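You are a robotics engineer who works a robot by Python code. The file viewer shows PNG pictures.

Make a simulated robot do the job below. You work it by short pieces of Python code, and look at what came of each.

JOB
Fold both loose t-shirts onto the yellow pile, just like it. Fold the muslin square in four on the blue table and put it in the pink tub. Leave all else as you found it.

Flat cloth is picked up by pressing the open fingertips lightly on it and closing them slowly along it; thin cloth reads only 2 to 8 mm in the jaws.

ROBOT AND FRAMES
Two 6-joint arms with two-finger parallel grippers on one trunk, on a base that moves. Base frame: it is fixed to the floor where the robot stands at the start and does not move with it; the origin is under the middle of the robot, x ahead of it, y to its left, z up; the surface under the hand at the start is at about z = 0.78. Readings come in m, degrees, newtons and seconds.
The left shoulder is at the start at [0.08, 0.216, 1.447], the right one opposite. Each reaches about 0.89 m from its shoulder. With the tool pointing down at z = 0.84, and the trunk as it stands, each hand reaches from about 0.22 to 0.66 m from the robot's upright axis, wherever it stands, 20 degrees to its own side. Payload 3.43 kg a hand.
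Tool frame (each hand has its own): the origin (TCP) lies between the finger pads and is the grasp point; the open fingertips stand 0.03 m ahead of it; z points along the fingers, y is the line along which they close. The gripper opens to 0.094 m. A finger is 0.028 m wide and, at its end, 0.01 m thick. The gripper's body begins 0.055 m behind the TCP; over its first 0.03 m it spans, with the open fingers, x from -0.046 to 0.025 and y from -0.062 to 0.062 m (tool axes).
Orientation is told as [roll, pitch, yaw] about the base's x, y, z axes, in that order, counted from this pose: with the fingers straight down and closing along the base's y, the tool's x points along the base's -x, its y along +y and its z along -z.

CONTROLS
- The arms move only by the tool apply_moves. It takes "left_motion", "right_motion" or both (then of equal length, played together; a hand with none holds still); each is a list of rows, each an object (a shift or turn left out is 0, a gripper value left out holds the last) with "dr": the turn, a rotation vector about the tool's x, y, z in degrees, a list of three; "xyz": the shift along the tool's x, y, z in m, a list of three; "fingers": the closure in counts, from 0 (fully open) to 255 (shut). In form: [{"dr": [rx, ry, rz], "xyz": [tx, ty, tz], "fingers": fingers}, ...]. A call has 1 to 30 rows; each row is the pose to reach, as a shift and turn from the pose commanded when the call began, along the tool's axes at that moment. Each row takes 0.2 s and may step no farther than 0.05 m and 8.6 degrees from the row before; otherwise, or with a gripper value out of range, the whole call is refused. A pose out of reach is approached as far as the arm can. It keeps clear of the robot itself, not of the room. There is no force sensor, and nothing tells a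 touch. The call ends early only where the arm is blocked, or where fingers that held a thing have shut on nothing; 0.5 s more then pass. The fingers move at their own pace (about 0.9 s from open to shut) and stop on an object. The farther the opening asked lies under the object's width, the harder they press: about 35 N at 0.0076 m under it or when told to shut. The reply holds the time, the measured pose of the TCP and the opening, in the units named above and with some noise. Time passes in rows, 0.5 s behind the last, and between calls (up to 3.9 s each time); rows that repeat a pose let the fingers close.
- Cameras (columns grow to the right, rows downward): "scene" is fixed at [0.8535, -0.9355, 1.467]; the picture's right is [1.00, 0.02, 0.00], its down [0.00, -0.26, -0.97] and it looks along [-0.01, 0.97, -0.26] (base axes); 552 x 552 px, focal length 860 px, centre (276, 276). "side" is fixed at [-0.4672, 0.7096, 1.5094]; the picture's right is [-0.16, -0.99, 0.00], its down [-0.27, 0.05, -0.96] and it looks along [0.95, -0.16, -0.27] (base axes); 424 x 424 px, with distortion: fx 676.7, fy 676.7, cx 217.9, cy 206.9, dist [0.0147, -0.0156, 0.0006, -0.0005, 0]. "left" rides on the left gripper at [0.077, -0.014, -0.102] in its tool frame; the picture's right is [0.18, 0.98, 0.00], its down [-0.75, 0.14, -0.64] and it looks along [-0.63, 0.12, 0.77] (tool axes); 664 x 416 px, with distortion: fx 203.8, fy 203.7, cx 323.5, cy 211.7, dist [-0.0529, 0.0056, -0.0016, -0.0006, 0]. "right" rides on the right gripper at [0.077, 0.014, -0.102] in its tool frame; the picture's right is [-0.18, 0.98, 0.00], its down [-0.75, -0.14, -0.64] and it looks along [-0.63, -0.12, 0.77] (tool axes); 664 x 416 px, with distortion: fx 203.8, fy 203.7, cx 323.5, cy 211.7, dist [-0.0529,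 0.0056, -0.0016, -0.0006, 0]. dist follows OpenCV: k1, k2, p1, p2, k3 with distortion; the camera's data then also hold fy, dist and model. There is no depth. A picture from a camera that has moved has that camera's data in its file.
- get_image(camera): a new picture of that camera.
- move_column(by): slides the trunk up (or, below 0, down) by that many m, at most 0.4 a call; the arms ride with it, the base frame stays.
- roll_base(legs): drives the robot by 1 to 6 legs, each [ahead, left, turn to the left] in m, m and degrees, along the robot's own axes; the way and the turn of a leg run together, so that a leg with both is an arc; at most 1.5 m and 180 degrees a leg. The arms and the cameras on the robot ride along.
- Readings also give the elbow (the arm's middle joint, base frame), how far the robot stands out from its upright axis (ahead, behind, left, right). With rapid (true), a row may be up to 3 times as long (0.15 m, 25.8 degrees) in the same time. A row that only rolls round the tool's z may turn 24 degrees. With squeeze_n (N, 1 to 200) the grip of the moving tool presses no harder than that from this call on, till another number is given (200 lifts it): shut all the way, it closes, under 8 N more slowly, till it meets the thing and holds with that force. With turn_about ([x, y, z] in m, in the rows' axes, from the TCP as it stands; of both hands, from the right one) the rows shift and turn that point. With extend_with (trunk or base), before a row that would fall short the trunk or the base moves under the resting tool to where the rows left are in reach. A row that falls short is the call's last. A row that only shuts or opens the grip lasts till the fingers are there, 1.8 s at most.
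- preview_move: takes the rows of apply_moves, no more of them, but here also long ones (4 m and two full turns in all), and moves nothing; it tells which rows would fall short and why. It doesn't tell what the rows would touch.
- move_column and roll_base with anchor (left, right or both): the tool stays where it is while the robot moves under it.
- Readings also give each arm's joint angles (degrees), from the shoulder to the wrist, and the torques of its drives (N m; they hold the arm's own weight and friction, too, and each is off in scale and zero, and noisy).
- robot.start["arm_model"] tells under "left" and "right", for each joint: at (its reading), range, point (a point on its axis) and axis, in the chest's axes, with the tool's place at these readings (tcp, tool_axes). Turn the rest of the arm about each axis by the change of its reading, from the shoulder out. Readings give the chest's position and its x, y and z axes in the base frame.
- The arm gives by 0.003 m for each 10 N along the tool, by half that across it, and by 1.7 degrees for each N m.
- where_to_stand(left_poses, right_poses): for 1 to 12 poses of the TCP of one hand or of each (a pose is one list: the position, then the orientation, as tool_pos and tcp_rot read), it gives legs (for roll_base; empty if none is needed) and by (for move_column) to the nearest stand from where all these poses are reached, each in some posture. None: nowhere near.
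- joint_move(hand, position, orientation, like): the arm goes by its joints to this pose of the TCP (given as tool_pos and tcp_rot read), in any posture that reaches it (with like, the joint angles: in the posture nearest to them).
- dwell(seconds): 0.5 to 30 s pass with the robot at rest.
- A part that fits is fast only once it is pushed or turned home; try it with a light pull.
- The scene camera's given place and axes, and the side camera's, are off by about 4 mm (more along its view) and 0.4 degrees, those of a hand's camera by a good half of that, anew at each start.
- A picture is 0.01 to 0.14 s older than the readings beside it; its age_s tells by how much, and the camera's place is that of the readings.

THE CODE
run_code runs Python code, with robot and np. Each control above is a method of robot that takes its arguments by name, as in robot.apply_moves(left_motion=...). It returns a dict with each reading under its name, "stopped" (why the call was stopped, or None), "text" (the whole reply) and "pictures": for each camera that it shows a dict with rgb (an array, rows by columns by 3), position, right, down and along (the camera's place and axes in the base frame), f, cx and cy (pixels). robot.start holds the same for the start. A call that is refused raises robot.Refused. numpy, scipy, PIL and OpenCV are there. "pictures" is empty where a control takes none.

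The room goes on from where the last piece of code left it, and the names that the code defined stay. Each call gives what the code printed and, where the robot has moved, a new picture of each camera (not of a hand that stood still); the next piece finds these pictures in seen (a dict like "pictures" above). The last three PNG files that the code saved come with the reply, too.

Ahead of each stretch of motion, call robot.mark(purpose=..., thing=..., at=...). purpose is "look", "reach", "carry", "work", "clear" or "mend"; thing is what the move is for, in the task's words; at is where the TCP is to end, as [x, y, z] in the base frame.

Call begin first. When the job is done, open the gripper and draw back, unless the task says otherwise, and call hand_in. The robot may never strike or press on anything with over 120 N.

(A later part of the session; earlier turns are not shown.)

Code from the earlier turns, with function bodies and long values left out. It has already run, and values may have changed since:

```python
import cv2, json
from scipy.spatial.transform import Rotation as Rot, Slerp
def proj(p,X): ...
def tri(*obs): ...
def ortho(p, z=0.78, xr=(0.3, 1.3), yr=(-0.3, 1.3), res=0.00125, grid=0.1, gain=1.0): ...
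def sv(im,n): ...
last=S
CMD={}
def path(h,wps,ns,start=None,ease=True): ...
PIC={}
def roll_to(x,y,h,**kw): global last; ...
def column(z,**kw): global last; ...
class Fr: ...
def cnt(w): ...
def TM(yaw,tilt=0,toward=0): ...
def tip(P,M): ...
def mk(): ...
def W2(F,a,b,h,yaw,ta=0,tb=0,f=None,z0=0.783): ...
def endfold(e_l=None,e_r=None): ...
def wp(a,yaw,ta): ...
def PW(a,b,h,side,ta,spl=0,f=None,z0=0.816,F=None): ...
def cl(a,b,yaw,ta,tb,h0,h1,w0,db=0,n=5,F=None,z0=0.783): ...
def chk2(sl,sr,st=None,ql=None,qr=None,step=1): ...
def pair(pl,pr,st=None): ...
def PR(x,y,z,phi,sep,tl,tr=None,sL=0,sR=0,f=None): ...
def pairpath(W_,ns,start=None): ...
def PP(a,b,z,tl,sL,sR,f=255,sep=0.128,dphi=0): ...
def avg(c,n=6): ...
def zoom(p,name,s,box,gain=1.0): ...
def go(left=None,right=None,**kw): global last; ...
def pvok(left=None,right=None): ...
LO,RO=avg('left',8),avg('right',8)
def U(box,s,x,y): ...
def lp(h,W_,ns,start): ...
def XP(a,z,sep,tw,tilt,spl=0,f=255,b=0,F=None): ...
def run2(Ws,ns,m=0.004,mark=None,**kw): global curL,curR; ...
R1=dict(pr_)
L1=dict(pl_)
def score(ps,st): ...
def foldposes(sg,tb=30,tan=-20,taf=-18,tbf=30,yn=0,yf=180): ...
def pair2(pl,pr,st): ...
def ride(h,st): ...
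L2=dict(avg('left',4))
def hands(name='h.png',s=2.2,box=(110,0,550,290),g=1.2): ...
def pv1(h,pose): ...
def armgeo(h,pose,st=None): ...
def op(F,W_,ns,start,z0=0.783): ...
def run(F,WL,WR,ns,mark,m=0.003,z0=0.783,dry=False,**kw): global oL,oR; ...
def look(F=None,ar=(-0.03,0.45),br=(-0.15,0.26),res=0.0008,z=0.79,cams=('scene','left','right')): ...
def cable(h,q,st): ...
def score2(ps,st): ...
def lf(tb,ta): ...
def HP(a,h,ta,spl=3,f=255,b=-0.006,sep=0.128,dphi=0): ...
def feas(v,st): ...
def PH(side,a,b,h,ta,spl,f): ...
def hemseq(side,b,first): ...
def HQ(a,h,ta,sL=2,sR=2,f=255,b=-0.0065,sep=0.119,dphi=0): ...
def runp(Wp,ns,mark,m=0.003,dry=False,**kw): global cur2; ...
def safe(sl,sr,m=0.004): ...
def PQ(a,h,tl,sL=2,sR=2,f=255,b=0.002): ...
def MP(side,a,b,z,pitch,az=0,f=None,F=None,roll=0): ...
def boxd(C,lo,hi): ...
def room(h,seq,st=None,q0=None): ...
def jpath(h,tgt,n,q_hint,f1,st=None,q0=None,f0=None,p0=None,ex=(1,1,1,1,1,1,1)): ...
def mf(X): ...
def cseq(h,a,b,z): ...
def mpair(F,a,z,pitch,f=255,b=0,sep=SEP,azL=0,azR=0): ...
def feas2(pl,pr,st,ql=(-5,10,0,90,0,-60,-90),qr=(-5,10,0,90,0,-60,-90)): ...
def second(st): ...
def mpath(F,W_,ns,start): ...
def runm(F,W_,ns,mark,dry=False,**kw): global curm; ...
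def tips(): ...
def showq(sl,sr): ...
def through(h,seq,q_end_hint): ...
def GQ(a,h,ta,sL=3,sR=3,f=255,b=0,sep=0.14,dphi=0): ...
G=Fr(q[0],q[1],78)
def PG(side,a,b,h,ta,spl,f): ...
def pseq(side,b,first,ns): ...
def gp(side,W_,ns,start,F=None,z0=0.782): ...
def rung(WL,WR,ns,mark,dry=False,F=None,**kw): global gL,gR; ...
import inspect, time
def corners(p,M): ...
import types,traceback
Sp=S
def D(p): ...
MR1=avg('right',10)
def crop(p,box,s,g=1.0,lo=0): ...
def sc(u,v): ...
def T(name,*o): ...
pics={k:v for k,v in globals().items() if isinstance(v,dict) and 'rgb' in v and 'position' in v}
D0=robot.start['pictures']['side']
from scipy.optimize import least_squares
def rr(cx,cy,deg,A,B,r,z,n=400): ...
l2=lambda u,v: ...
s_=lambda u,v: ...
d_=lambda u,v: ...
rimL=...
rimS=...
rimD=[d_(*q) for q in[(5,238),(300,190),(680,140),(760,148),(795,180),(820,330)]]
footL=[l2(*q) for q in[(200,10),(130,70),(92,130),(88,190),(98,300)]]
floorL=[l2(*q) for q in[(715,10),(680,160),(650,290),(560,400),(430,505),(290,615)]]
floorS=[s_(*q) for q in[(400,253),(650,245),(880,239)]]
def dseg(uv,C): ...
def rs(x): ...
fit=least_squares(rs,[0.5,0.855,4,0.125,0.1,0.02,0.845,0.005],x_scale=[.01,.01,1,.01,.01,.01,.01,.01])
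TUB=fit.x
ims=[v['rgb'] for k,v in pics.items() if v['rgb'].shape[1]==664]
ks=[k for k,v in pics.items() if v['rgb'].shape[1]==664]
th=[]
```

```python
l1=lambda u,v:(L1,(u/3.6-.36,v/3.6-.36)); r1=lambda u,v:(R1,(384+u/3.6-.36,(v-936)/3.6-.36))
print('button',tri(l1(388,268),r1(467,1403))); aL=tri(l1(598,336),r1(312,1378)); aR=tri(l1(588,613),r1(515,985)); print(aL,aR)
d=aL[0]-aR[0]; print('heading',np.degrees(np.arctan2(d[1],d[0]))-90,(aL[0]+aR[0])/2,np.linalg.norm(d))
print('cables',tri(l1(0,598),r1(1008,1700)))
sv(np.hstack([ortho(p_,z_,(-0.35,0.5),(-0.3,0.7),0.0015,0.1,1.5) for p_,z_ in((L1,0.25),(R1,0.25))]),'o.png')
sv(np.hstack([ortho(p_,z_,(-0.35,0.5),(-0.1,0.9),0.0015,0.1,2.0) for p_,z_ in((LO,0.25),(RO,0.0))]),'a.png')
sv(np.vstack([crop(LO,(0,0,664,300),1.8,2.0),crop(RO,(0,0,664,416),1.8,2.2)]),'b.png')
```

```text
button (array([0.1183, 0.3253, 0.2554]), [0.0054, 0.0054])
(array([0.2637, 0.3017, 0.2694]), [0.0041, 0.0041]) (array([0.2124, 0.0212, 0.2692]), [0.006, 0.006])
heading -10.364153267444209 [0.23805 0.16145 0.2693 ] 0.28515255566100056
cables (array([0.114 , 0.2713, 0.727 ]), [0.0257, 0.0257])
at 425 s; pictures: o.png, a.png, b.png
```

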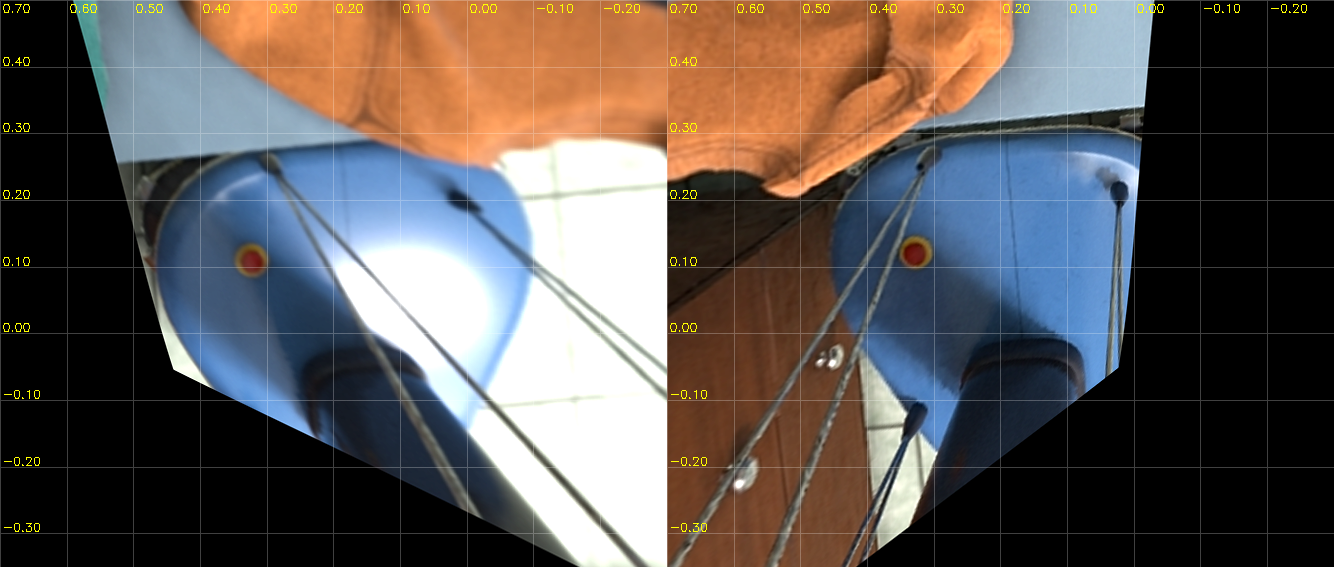

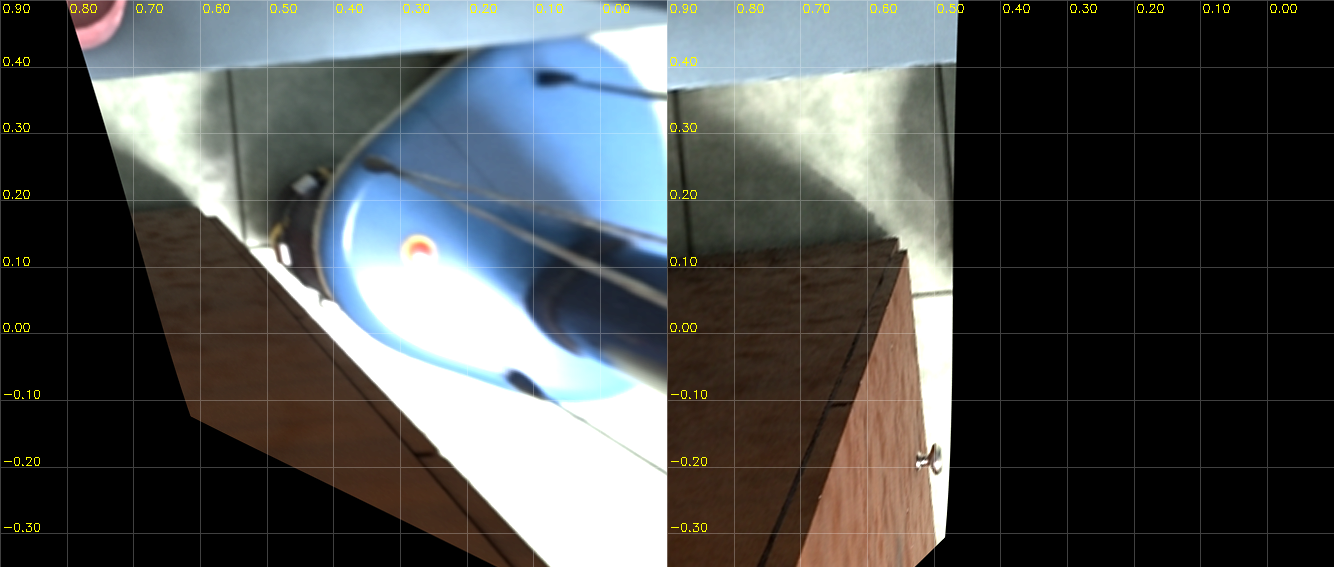

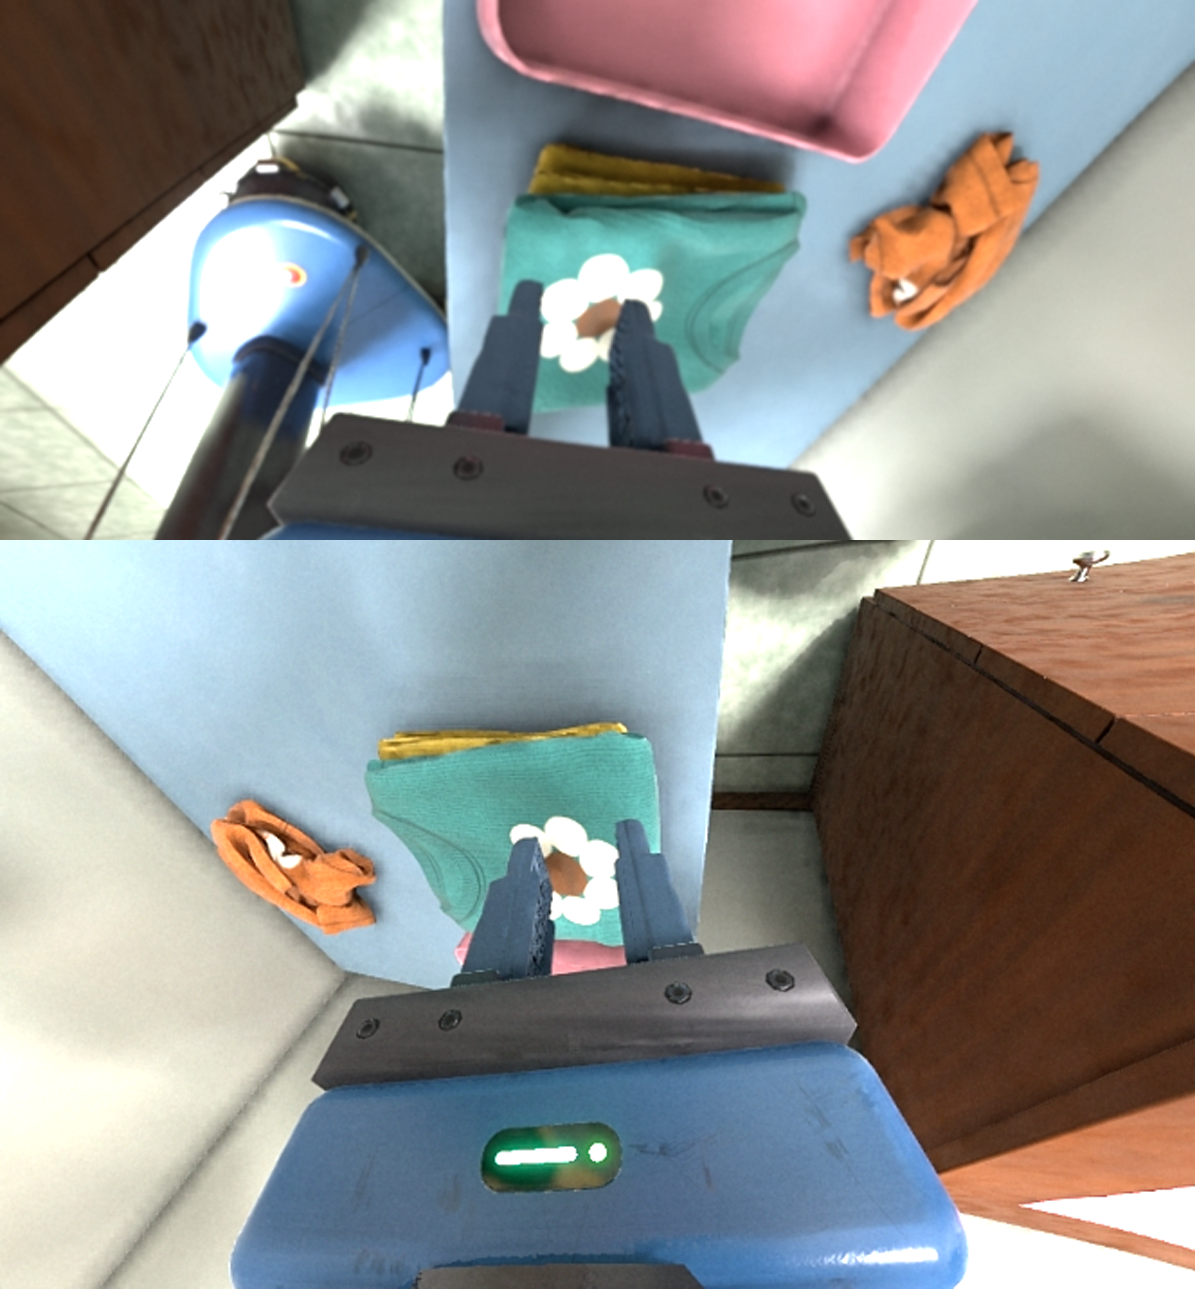

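```python
def WN(a,b,h,hd,t,f,side='right',lat=0):
    """closing along world heading hd, wrist leaned toward hd by t (and to its left by lat)"""
    sg=1 if side=='left' else -1; r=np.radians(hd); u=np.array([np.cos(r),np.sin(r),0]); 
    M=Rot.from_rotvec(-np.radians(lat)*u).as_matrix()@TM(hd-90*sg,t,hd); return (tip(G(a,b,0.782+h),M),M,f)
TB=Fr(TUB[0],TUB[1],TUB[2]+90)   # a: along +y, b: along -x
print(TB(0,0,0),TB(0.1,0,0),TB(0,0.1,0))
mend=[WN(0.0,-0.057,0.002,55,6,100),WN(-0.075,0,0.06,42,-10,255),WN(-0.142,0.052,0.018,30,-25,255),WN(-0.175,0.08,0.05,35,-20,200)]
obs=PG('left',0.03,0.12,0.11,10,10,140)
pick=[(PG('left',-0.008,0.062,h,ta,4,140),PG('right',-0.016,-0.062,h,ta,4,140)) for h,ta in((0.005,15),(0.1,0),(0.29,-35))]
for st in[(0.171,-0.122,35,1.32),(0.171,-0.122,35,1.27),(0.188,-0.037,50,1.40),(0.18,-0.06,48,1.36),(0.18,-0.06,48,1.42),(0.175,-0.09,42,1.34),(0.18,-0.06,40,1.38),(0.18,-0.03,40,1.40)]:
    print(st,[feas2(obs,p_,st,(-45,5,0,110,-20,-100,-13),(0,10,0,105,17,-100,-124)) for p_ in mend],'|',[feas2(a_,b_,st,(-45,5,0,110,-20,-100,-13),(0,10,0,105,17,-100,-124)) for a_,b_ in pick])
lay=[(PW(a,0.062,h,'left',ta,4,255,0.782,TB),PW(a,-0.062,h,'right',ta,4,255,0.782,TB)) for a,h,ta in((0.07,0.25,-55),(0.085,0.175,-50),(0.0,0.13,-40),(-0.07,0.035,-15))]
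for st in[(0.21,0.19,70,1.35),(0.22,0.19,75,1.35),(0.23,0.21,80,1.35),(0.21,0.17,70,1.34),(0.2,0.17,65,1.35),(0.22,0.18,72,1.37)]:
    print(st,[feas2(a_,b_,st,(-30,40,0,50,0,-60,-70),(10,40,0,50,0,-60,-110)) for a_,b_ in lay])
```

```text
[0.49856694 0.86698164 0.        ] [0.48917327 0.96653946 0.        ] [0.39900912 0.85758798 0.        ]
(0.171, -0.122, 35, 1.32) ['e24104/101/ 95', 'e24 71/ 91/ 95', 'e24106/ 65/ 66', 'e24125/ 62/ 66'] | ['e20 39/101/ 99', 'e04 43/106/106', 'e39 45/ 76/112']
(0.171, -0.122, 35, 1.27) ['e57 97/101/ 45', 'e57 70/ 91/ 45', 'e57104/ 65/ 17', 'e57119/ 62/ 16'] | ['ok  42/101/ 66', 'e40 45/106/ 56', 'e61 45/ 73/ 74']
(0.188, -0.037, 50, 1.4) ['ok  91/ 91/147', 'ok  74/ 91/141', 'ok 105/ 91/136', 'ok 129/ 91/157'] | ['ok  43/ 75/147', 'ok  43/ 60/169', 'e04 43/ 20/159']
(0.18, -0.06, 48, 1.36) ['ok  93/ 99/130', 'ok  74/ 99/107', 'ok 105/ 95/102', 'ok 129/ 91/121'] | ['ok  43/ 84/136', 'ok  43/ 70/145', 'e19 43/ 30/135']
(0.18, -0.06, 48, 1.42) ['ok  96/ 99/151', 'ok  74/ 99/155', 'ok 105/ 95/142', 'ok 129/ 91/161'] | ['ok  43/ 84/147', 'ok  43/ 70/192', 'ok  43/ 31/181']
(0.175, -0.09, 42, 1.34) ['e03 97/117/120', 'e03 74/109/ 97', 'e03105/ 81/ 82', 'e03128/ 78/ 90'] | ['ok  43/103/118', 'ok  43/ 90/130', 'e29 44/ 52/137']
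(0.18, -0.06, 40, 1.38) ['ok  96/115/146', 'ok  74/108/131', 'ok 105/ 80/111', 'ok 129/ 77/128'] | ['ok  43/101/137', 'ok  43/ 87/157', 'e21 44/ 46/160']
(0.18, -0.03, 40, 1.4) ['ok  92/108/151', 'ok  74/108/142', 'ok 105/ 85/128', 'ok 129/ 82/147'] | ['ok  43/ 94/147', 'ok  43/ 79/173', 'e18 44/ 36/168']
(0.21, 0.19, 70, 1.35) ['ok  42/ 93/ 97', 'ok  42/ 97/105', 'ok  42/ 88/ 71', 'e00 42/ 91/ 19']
(0.22, 0.19, 75, 1.35) ['ok  42/ 84/108', 'ok  42/ 89/120', 'ok  42/ 79/ 82', 'e00 42/ 83/ 19']
(0.23, 0.21, 80, 1.35) ['ok  42/ 72/106', 'ok  42/ 77/117', 'ok  42/ 67/ 80', 'e00 42/ 71/ 19']
(0.21, 0.17, 70, 1.34) ['ok  42/ 96/102', 'ok  42/100/113', 'ok  42/ 91/ 75', 'e00 42/ 94/ 19']
(0.2, 0.17, 65, 1.35) ['ok  42/104/ 99', 'e09 39/108/107', 'ok  42/100/ 73', 'e02 42/103/ 19']
(0.22, 0.18, 72, 1.37) ['ok  42/ 92/120', 'ok  42/ 96/135', 'ok  42/ 87/ 86', 'e00 42/ 90/ 19']
at 425 s; pictures: none, as the robot has not moved
```

```python
robot.mark(purpose='mend',thing='muslin square',at=[0.64,0.24,0.955])
column(1.37)
roll_to(0.18,-0.06,48)
print([np.round(G.inv(t),3) for t in tips()],[t[2].round(3) for t in tips()])
ML3=avg('left',6); MR3=avg('right',6)
look(G,(-0.22,0.08),(-0.14,0.14),res=0.0005,z=0.789,cams=('left','right'))
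```

```text
t 426.3 stopped None stand [ 0.171 -0.122 35.     1.369]
left [0.4827, 0.104, 0.9549] [20.4, -7.3, -14.8] w 0.045 cmd [0.4827 0.104  0.9549] q [-45.5, 1.5, 0.0, 120.7, -21.4, -111.8, -12.9] tq [0.41, 8.85, -0.09, 5.74, -0.51, 0.01, -0.08]
right [0.681, 0.0666, 0.9557] [-18.2, -5.8, 169.7] w 0.0446 cmd [0.681  0.0666 0.9557] q [-2.3, 13.4, 0.0, 106.1, 17.2, -108.7, -124.3] tq [-1.02, 7.93, 0.03, 4.53, 0.46, 0.47, 0.09]
t 428.1 stopped None stand [ 0.177 -0.061 48.2    1.369]
left [0.433, 0.2314, 0.9553] [20.2, -7.8, -1.8] w 0.045 cmd [0.433  0.2314 0.9553] q [-45.3, 1.3, 0.0, 120.9, -21.1, -111.4, -12.8] tq [0.48, 8.51, -0.03, 5.66, -0.36, 0.1, -0.03]
right [0.6343, 0.2396, 0.9561] [-18.2, -5.7, -177.3] w 0.0446 cmd [0.6343 0.2396 0.9561] q [-2.3, 13.5, 0.0, 106.1, 17.2, -108.7, -124.3] tq [-1.23, 7.87, 0.19, 3.58, 0.33, 0.54, 0.02]
[array([[-0.045,  0.188]]), array([[ 0.003, -0.   ]])] [np.float64(0.927), np.float64(0.928)]
at 428 s; pictures: scene, right, left, side, o.png
```

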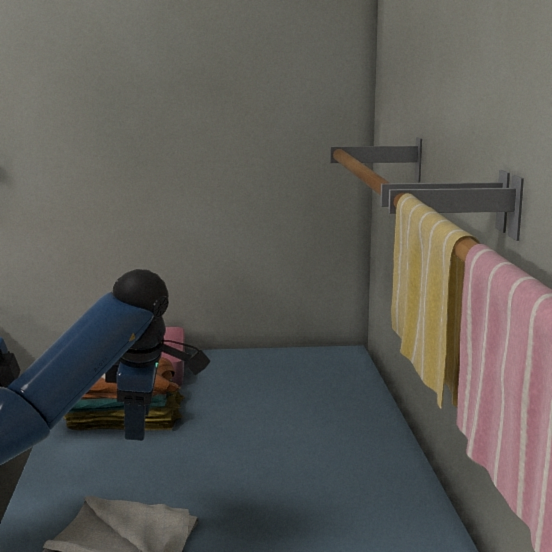

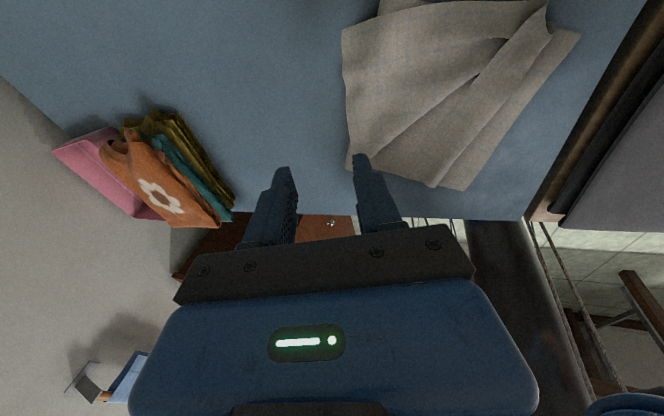

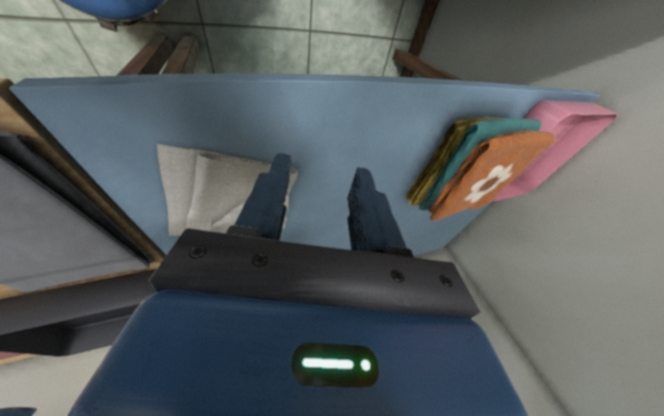

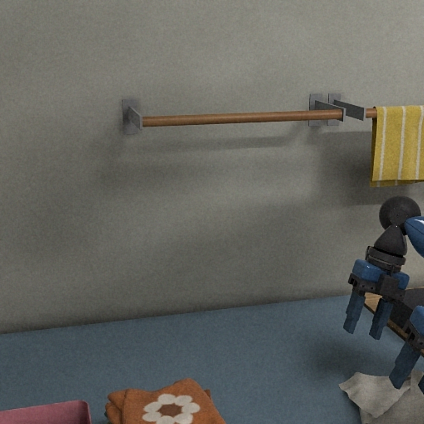

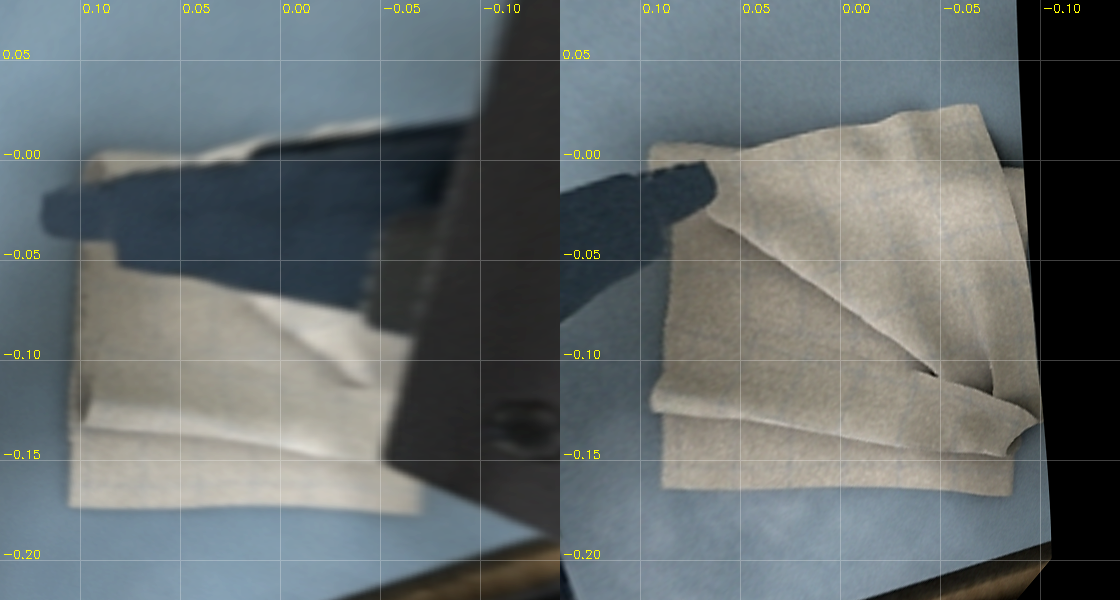

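```python
sv(crop(MR3,(330,0,590,200),4.6,2.0,30),'r.png')
def TG(name,*o):
    X,r=tri(*o); print(name,X,np.round(G.inv(X),4),r); return X
TG('corner',(MR1,(222.6,139.9)),(MR3,(341.5,29.5)))
TG('diag/strip',(MR1,(314,154)),(MR3,(475,78)))
TG('near right',(MR1,(367.5,117)),(MR3,(580.5,33.5)))
print(G.inv(MR3['position']),MR3['position'])
```

```text
corner [0.7025 0.2621 0.7783] [[ 0.0304 -0.0676]] [0.0004, 0.0004]
diag/strip [0.651  0.132  0.7836] [[-0.1075 -0.0442]] [0.0016, 0.0016]
near right [0.6768 0.0592 0.7765] [[-0.1734 -0.0846]] [0.0001, 0.0001]
[[-0.0283 -0.0992]] [0.7212 0.1981 1.0399]
at 428 s; pictures: r.png
```

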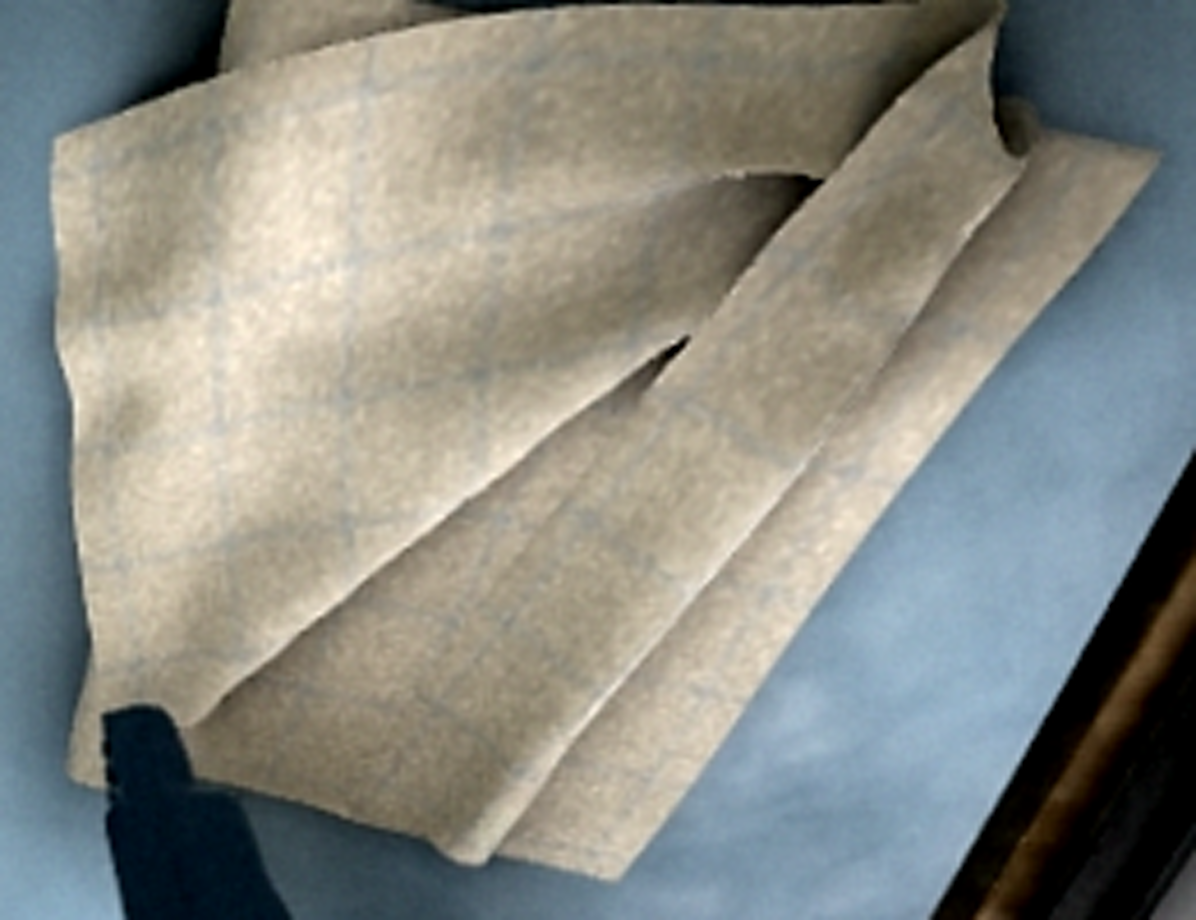

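```python
def runR(seq,mark,other=None,h='right',**kw):
    sl,sr=(other,seq) if h=='right' else (seq,other)
    if safe(sl,sr):
        robot.mark(purpose=mark,thing='muslin square',at=seq[-1][0].tolist()); return go(sl,sr,**kw)
    return False
w0=0.055
sr=path('right',[WN(0.012,-0.056,0.035,66,6,cnt(w0)),WN(0.011,-0.056,0.002,65,7,cnt(w0))],[6,4])
ok=runR(sr,'mend')
if ok:
    print(np.round(np.array(last['right_tool_pos'])-CMD['right'][0],4)); zoom(avg('right',4),'r.png',4,(200,60,450,260),1.6)
```

```text
right n 10 step 0.027 5.9 elbow z 1.03 qmin [  -5.   15.    0.   60.   -1. -107. -122.] qmax [  -3.   28.    0.  100.   13.  -95. -102.] ok []
clearance 0.065 at 5 end 0.065
room 0.140
t 430.3 stopped None stand [ 0.177 -0.061 48.2    1.37 ]
left [0.4333, 0.2309, 0.9555] [20.3, -7.8, -1.8] w 0.045 cmd [0.433  0.2314 0.9553] q [-45.3, 1.3, 0.0, 120.9, -21.1, -111.4, -12.8] tq [0.56, 8.18, -0.1, 5.41, -0.39, 0.15, 0.0]
right [0.6893, 0.2486, 0.8149] [6.9, 0.2, 155.1] w 0.0538 cmd [0.6887 0.2488 0.8138] q [-5.5, 27.4, 0.0, 61.0, -1.5, -95.1, -101.6] tq [-0.24, 9.65, 0.01, 3.88, 0.06, 0.45, 0.02]
[ 0.0006 -0.0002  0.0011]
at 430 s; pictures: scene, right, side, r.png
```

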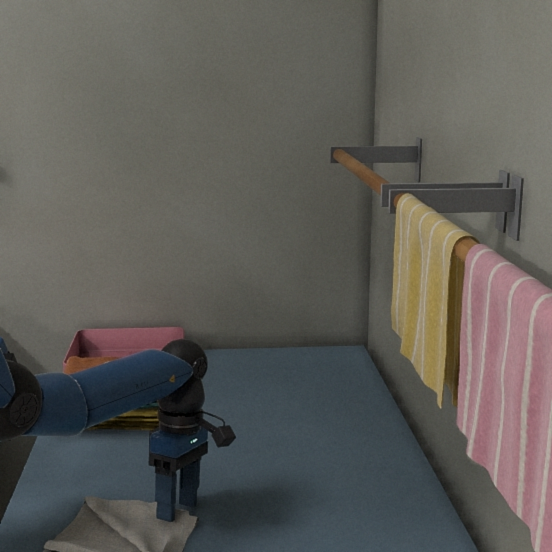

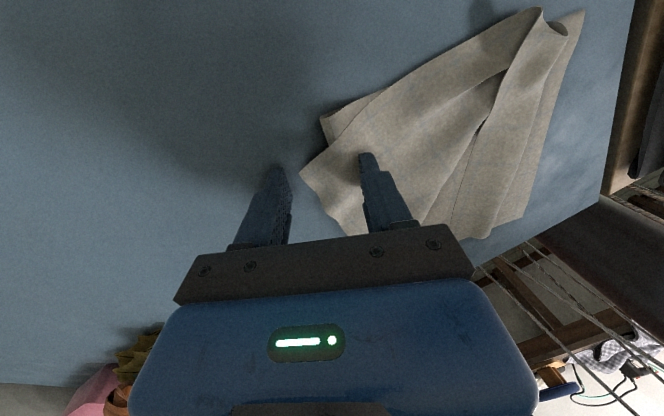

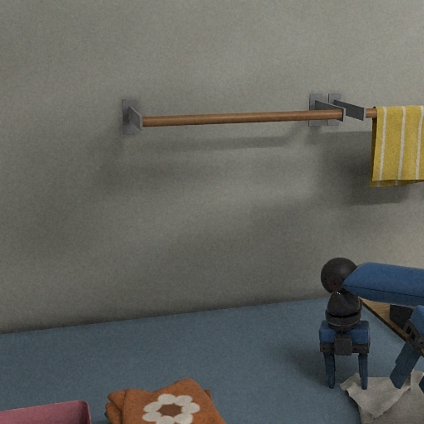

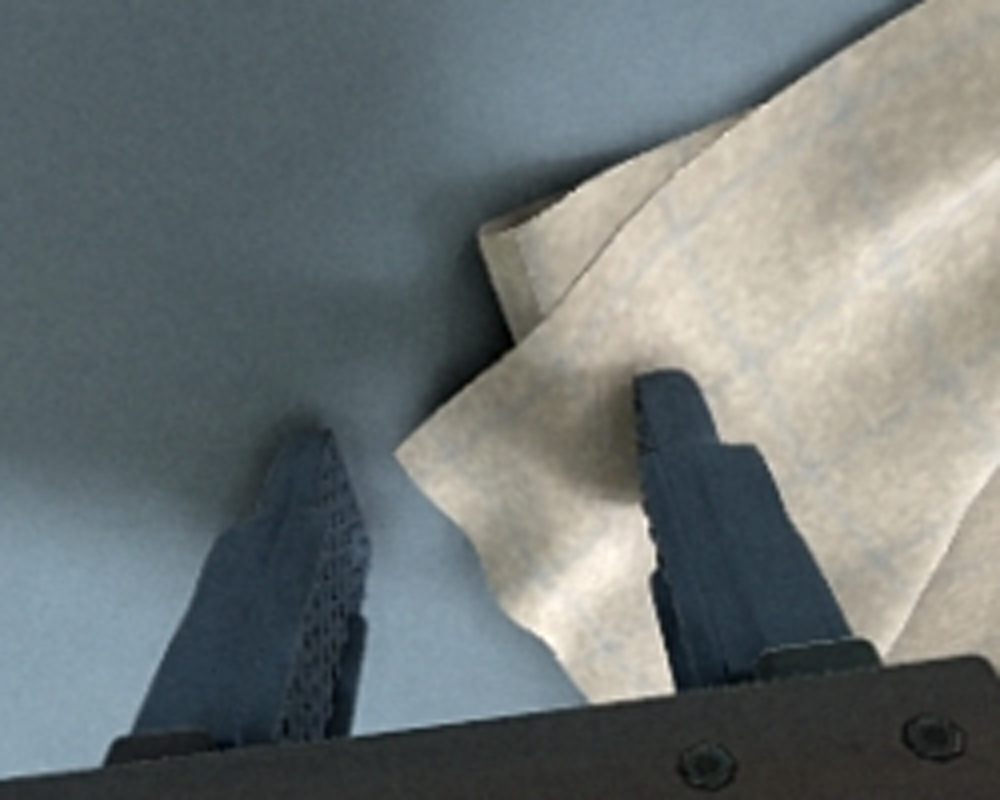

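```python
ws=np.linspace(w0,0.016,6)[1:]; sr=[]
for x in ws:
    k=(w0-x)/(w0-0.010); sr.append(WN(0.011-0.004*k,-0.056+0.001*k,0.002-0.002*k,65,7,cnt(x)))
sr+=[WN(0.007,-0.055,0.0,65,7,255)]*2
sr+=path('right',[WN(-0.004,-0.049,0.028,62,3,255)],[3],start=sr[-1])
ok=runR(sr,'mend')
if ok: zoom(avg('right',4),'r.png',4,(220,20,520,260),1.6); sv(np.vstack([crop(avg('scene',6),(30,470,210,552),6,2.2,40),crop(avg('side',6),(324,354,424,424),10.8,2.0,50)]),'s.png')
```

```text
right n 10 step 0.011 1.7 elbow z 1.05 qmin [  -5.   21.    0.   60.   -1.  -99. -102.] qmax [ -5.  28.   0.  75.  -0. -95. -99.] ok []
clearance 0.065 at 0 end 0.066
room 0.138
t 439.2 stopped None stand [ 0.177 -0.061 48.2    1.369]
left [0.4334, 0.2307, 0.9555] [20.3, -7.8, -1.8] w 0.045 cmd [0.433  0.2314 0.9553] q [-45.3, 1.3, 0.0, 121.0, -21.1, -111.4, -12.8] tq [0.5, 8.17, -0.06, 5.51, -0.44, 0.09, -0.02]
right [0.678, 0.2326, 0.8398] [3.0, -0.2, 152.0] w 0.0023 cmd [0.6779 0.2337 0.84  ] q [-4.9, 20.8, 0.0, 76.0, -0.2, -99.8, -99.1] tq [-1.14, 9.66, 0.23, 3.97, -0.02, 0.33, 0.07]
at 439 s; pictures: scene, right, side, r.png, s.png
```

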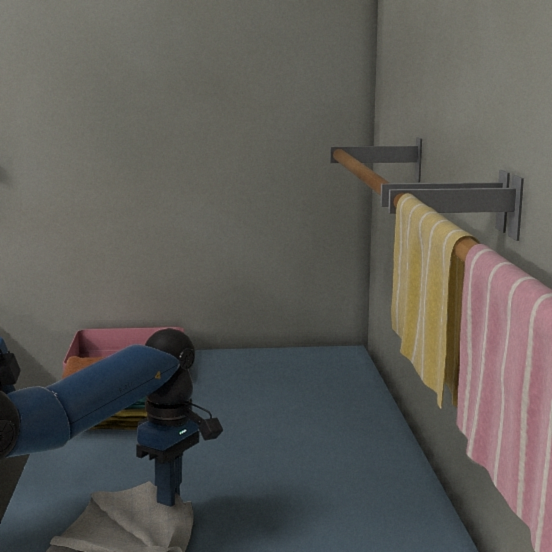

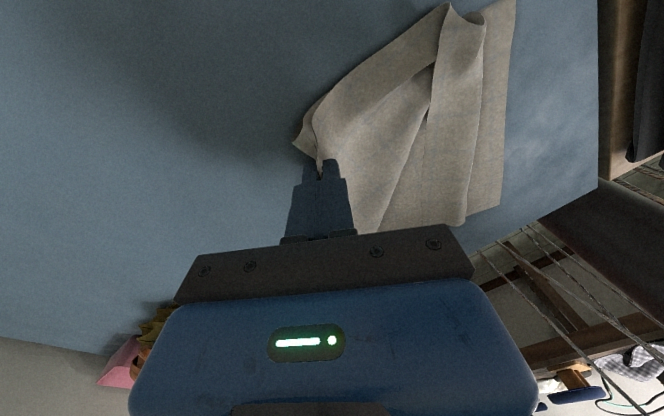

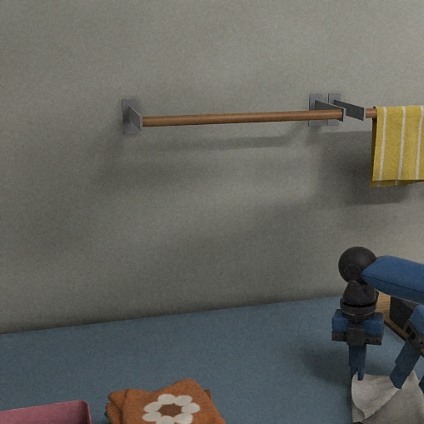

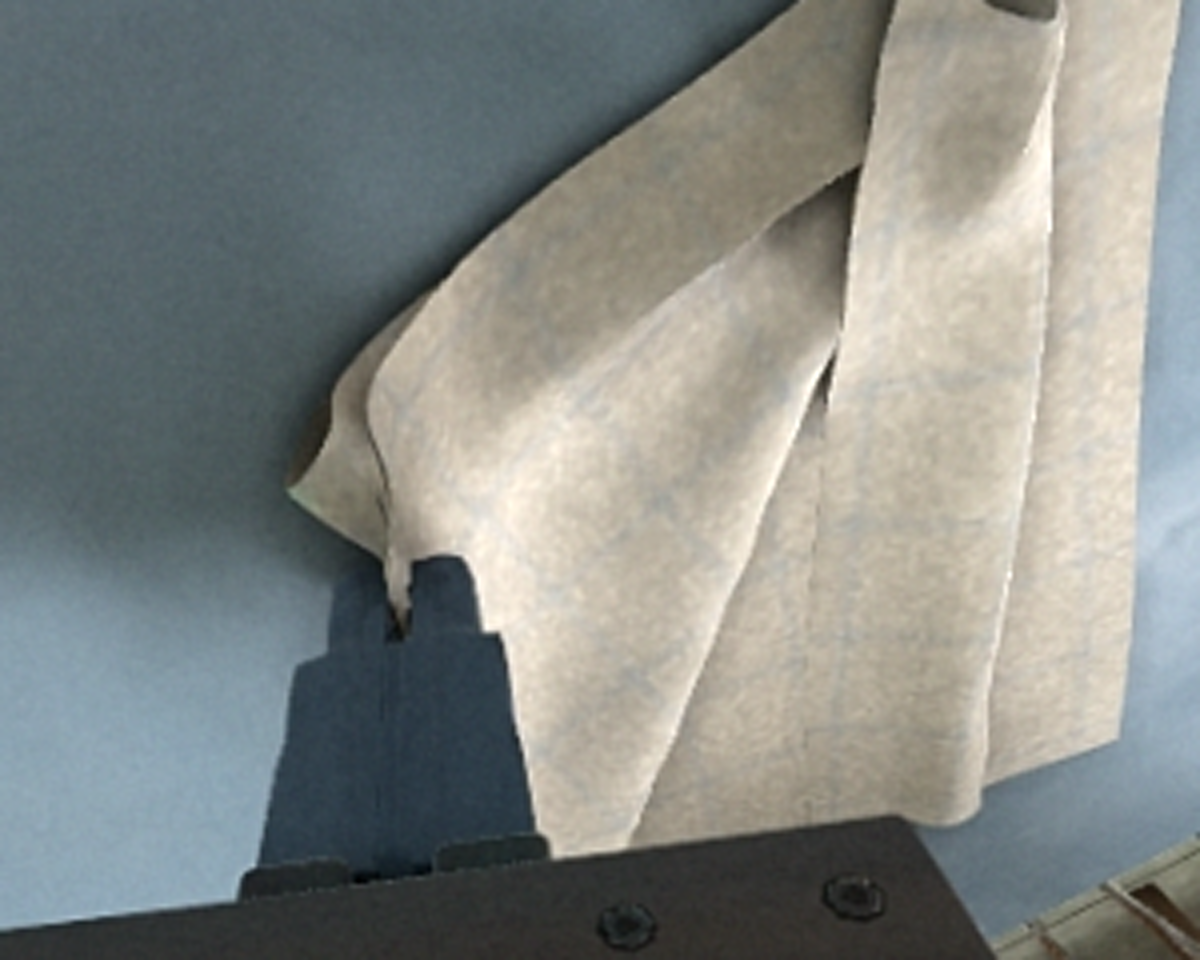

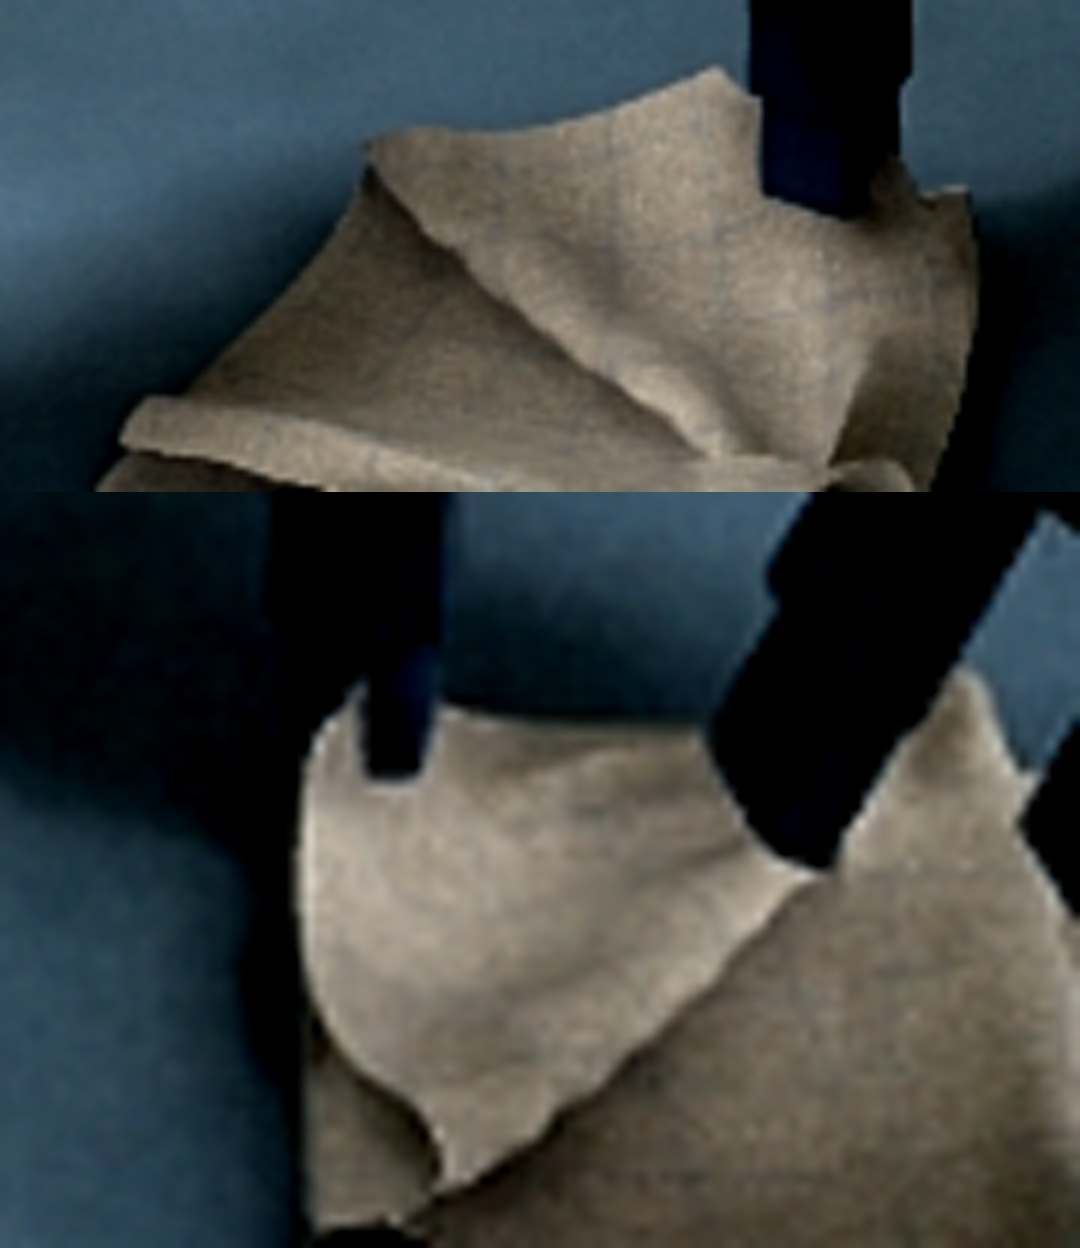

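```python
MR5=PIC['right']; im=crop(MR5,(240,60,420,240),6,1.8,10).copy()
def dots(im,p,pts,box,s,col):
    for uv in proj(p,pts): cv2.circle(im,(int((uv[0]+0.5-box[0])*s),int((uv[1]+0.5-box[1])*s)),4,col,-1)
dots(im,MR5,[G(-0.003,b,0.790) for b in np.arange(-0.094,0.0,0.01)],(240,60),6,(255,0,0))
dots(im,MR5,[G(a,-0.094,0.784) for a in np.arange(-0.17,0.0,0.01)],(240,60),6,(0,255,0))
sv(im,'r.png'); zoom(avg('left',6),'l.png',6,(140,120,320,260),1.3)
```

```text
at 439 s; pictures: r.png, l.png
```

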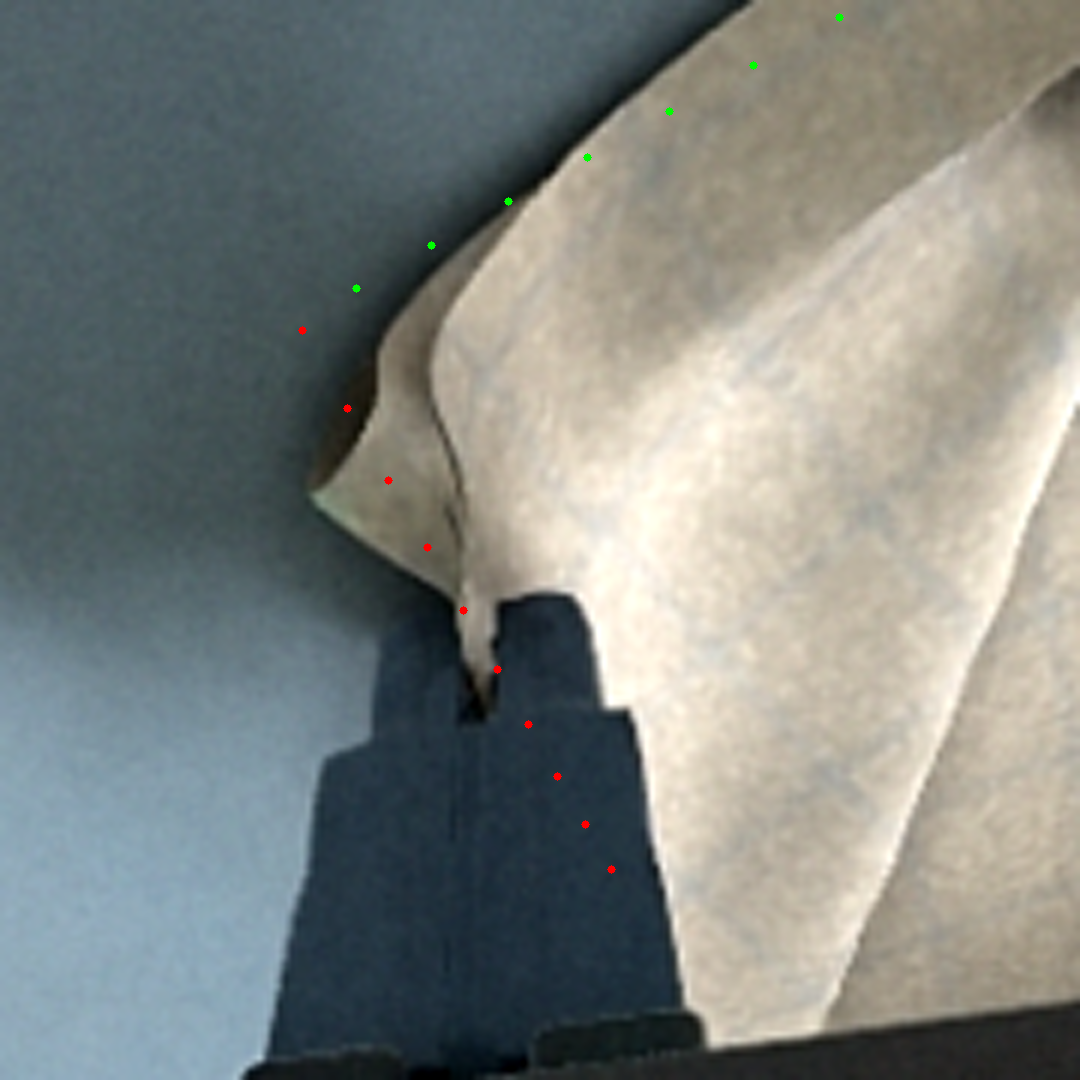

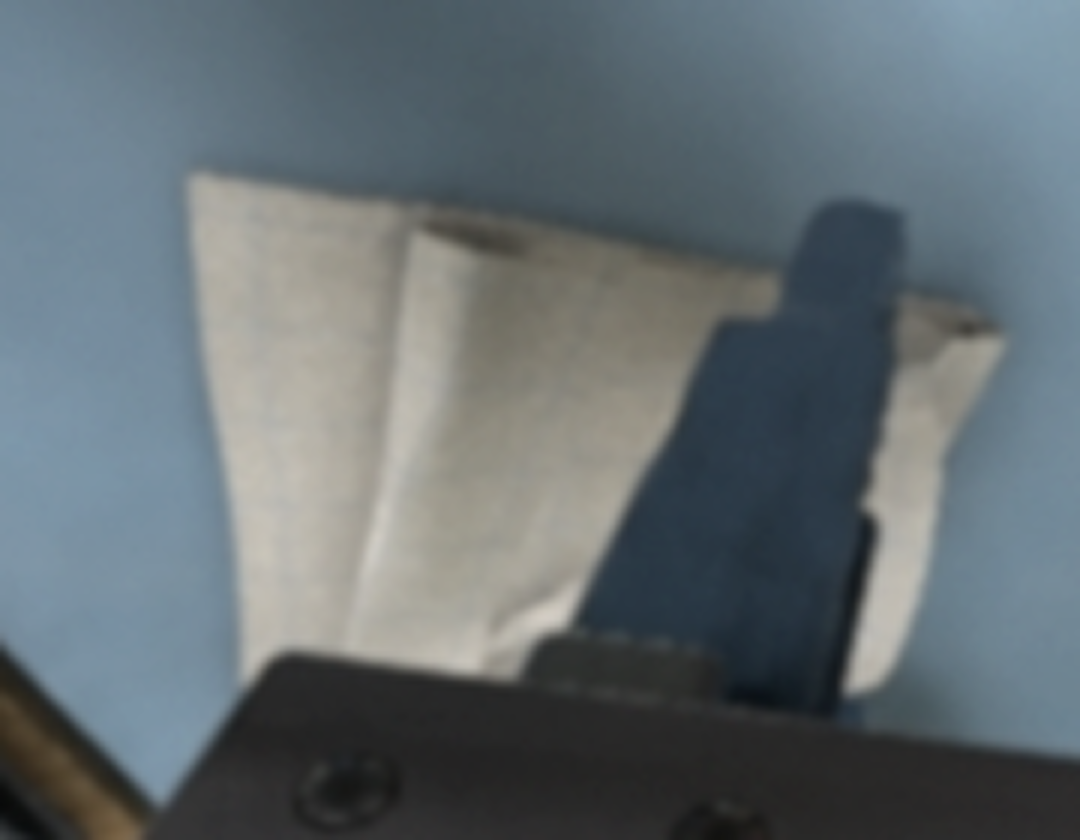

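```python
MS5=avg('scene',12); MD5=avg('side',12); ML5=avg('left',8); MR5=avg('right',10)
sc5=lambda u,v:(MS5,(u+3,v-3.9))
TG('corner',(MR5,(291.6,141.6)),sc5(190.4,501.3))
TG('kink',(MR5,(240+435/6,60+350/6)),sc5(30+972/6,470+250/6))
sv(np.vstack([crop(MS5,(130,470,210,530),13,2.6,30),crop(MD5,(335,365,415,424),13,2.2,30)]),'s.png')
sv(crop(MR5,(275,95,355,195),12,2.0,10),'r.png')
look(G,(-0.22,0.08),(-0.14,0.14),res=0.0005,z=0.784,cams=('left','right'))
```

```text
corner [0.7118 0.2286 0.8147] [[-0.0004 -0.0836]] [0.0005, 0.0005]
kink [0.7144 0.2104 0.8082] [[-0.0177 -0.0899]] [0.0011, 0.0011]
at 439 s; pictures: s.png, r.png, o.png
```

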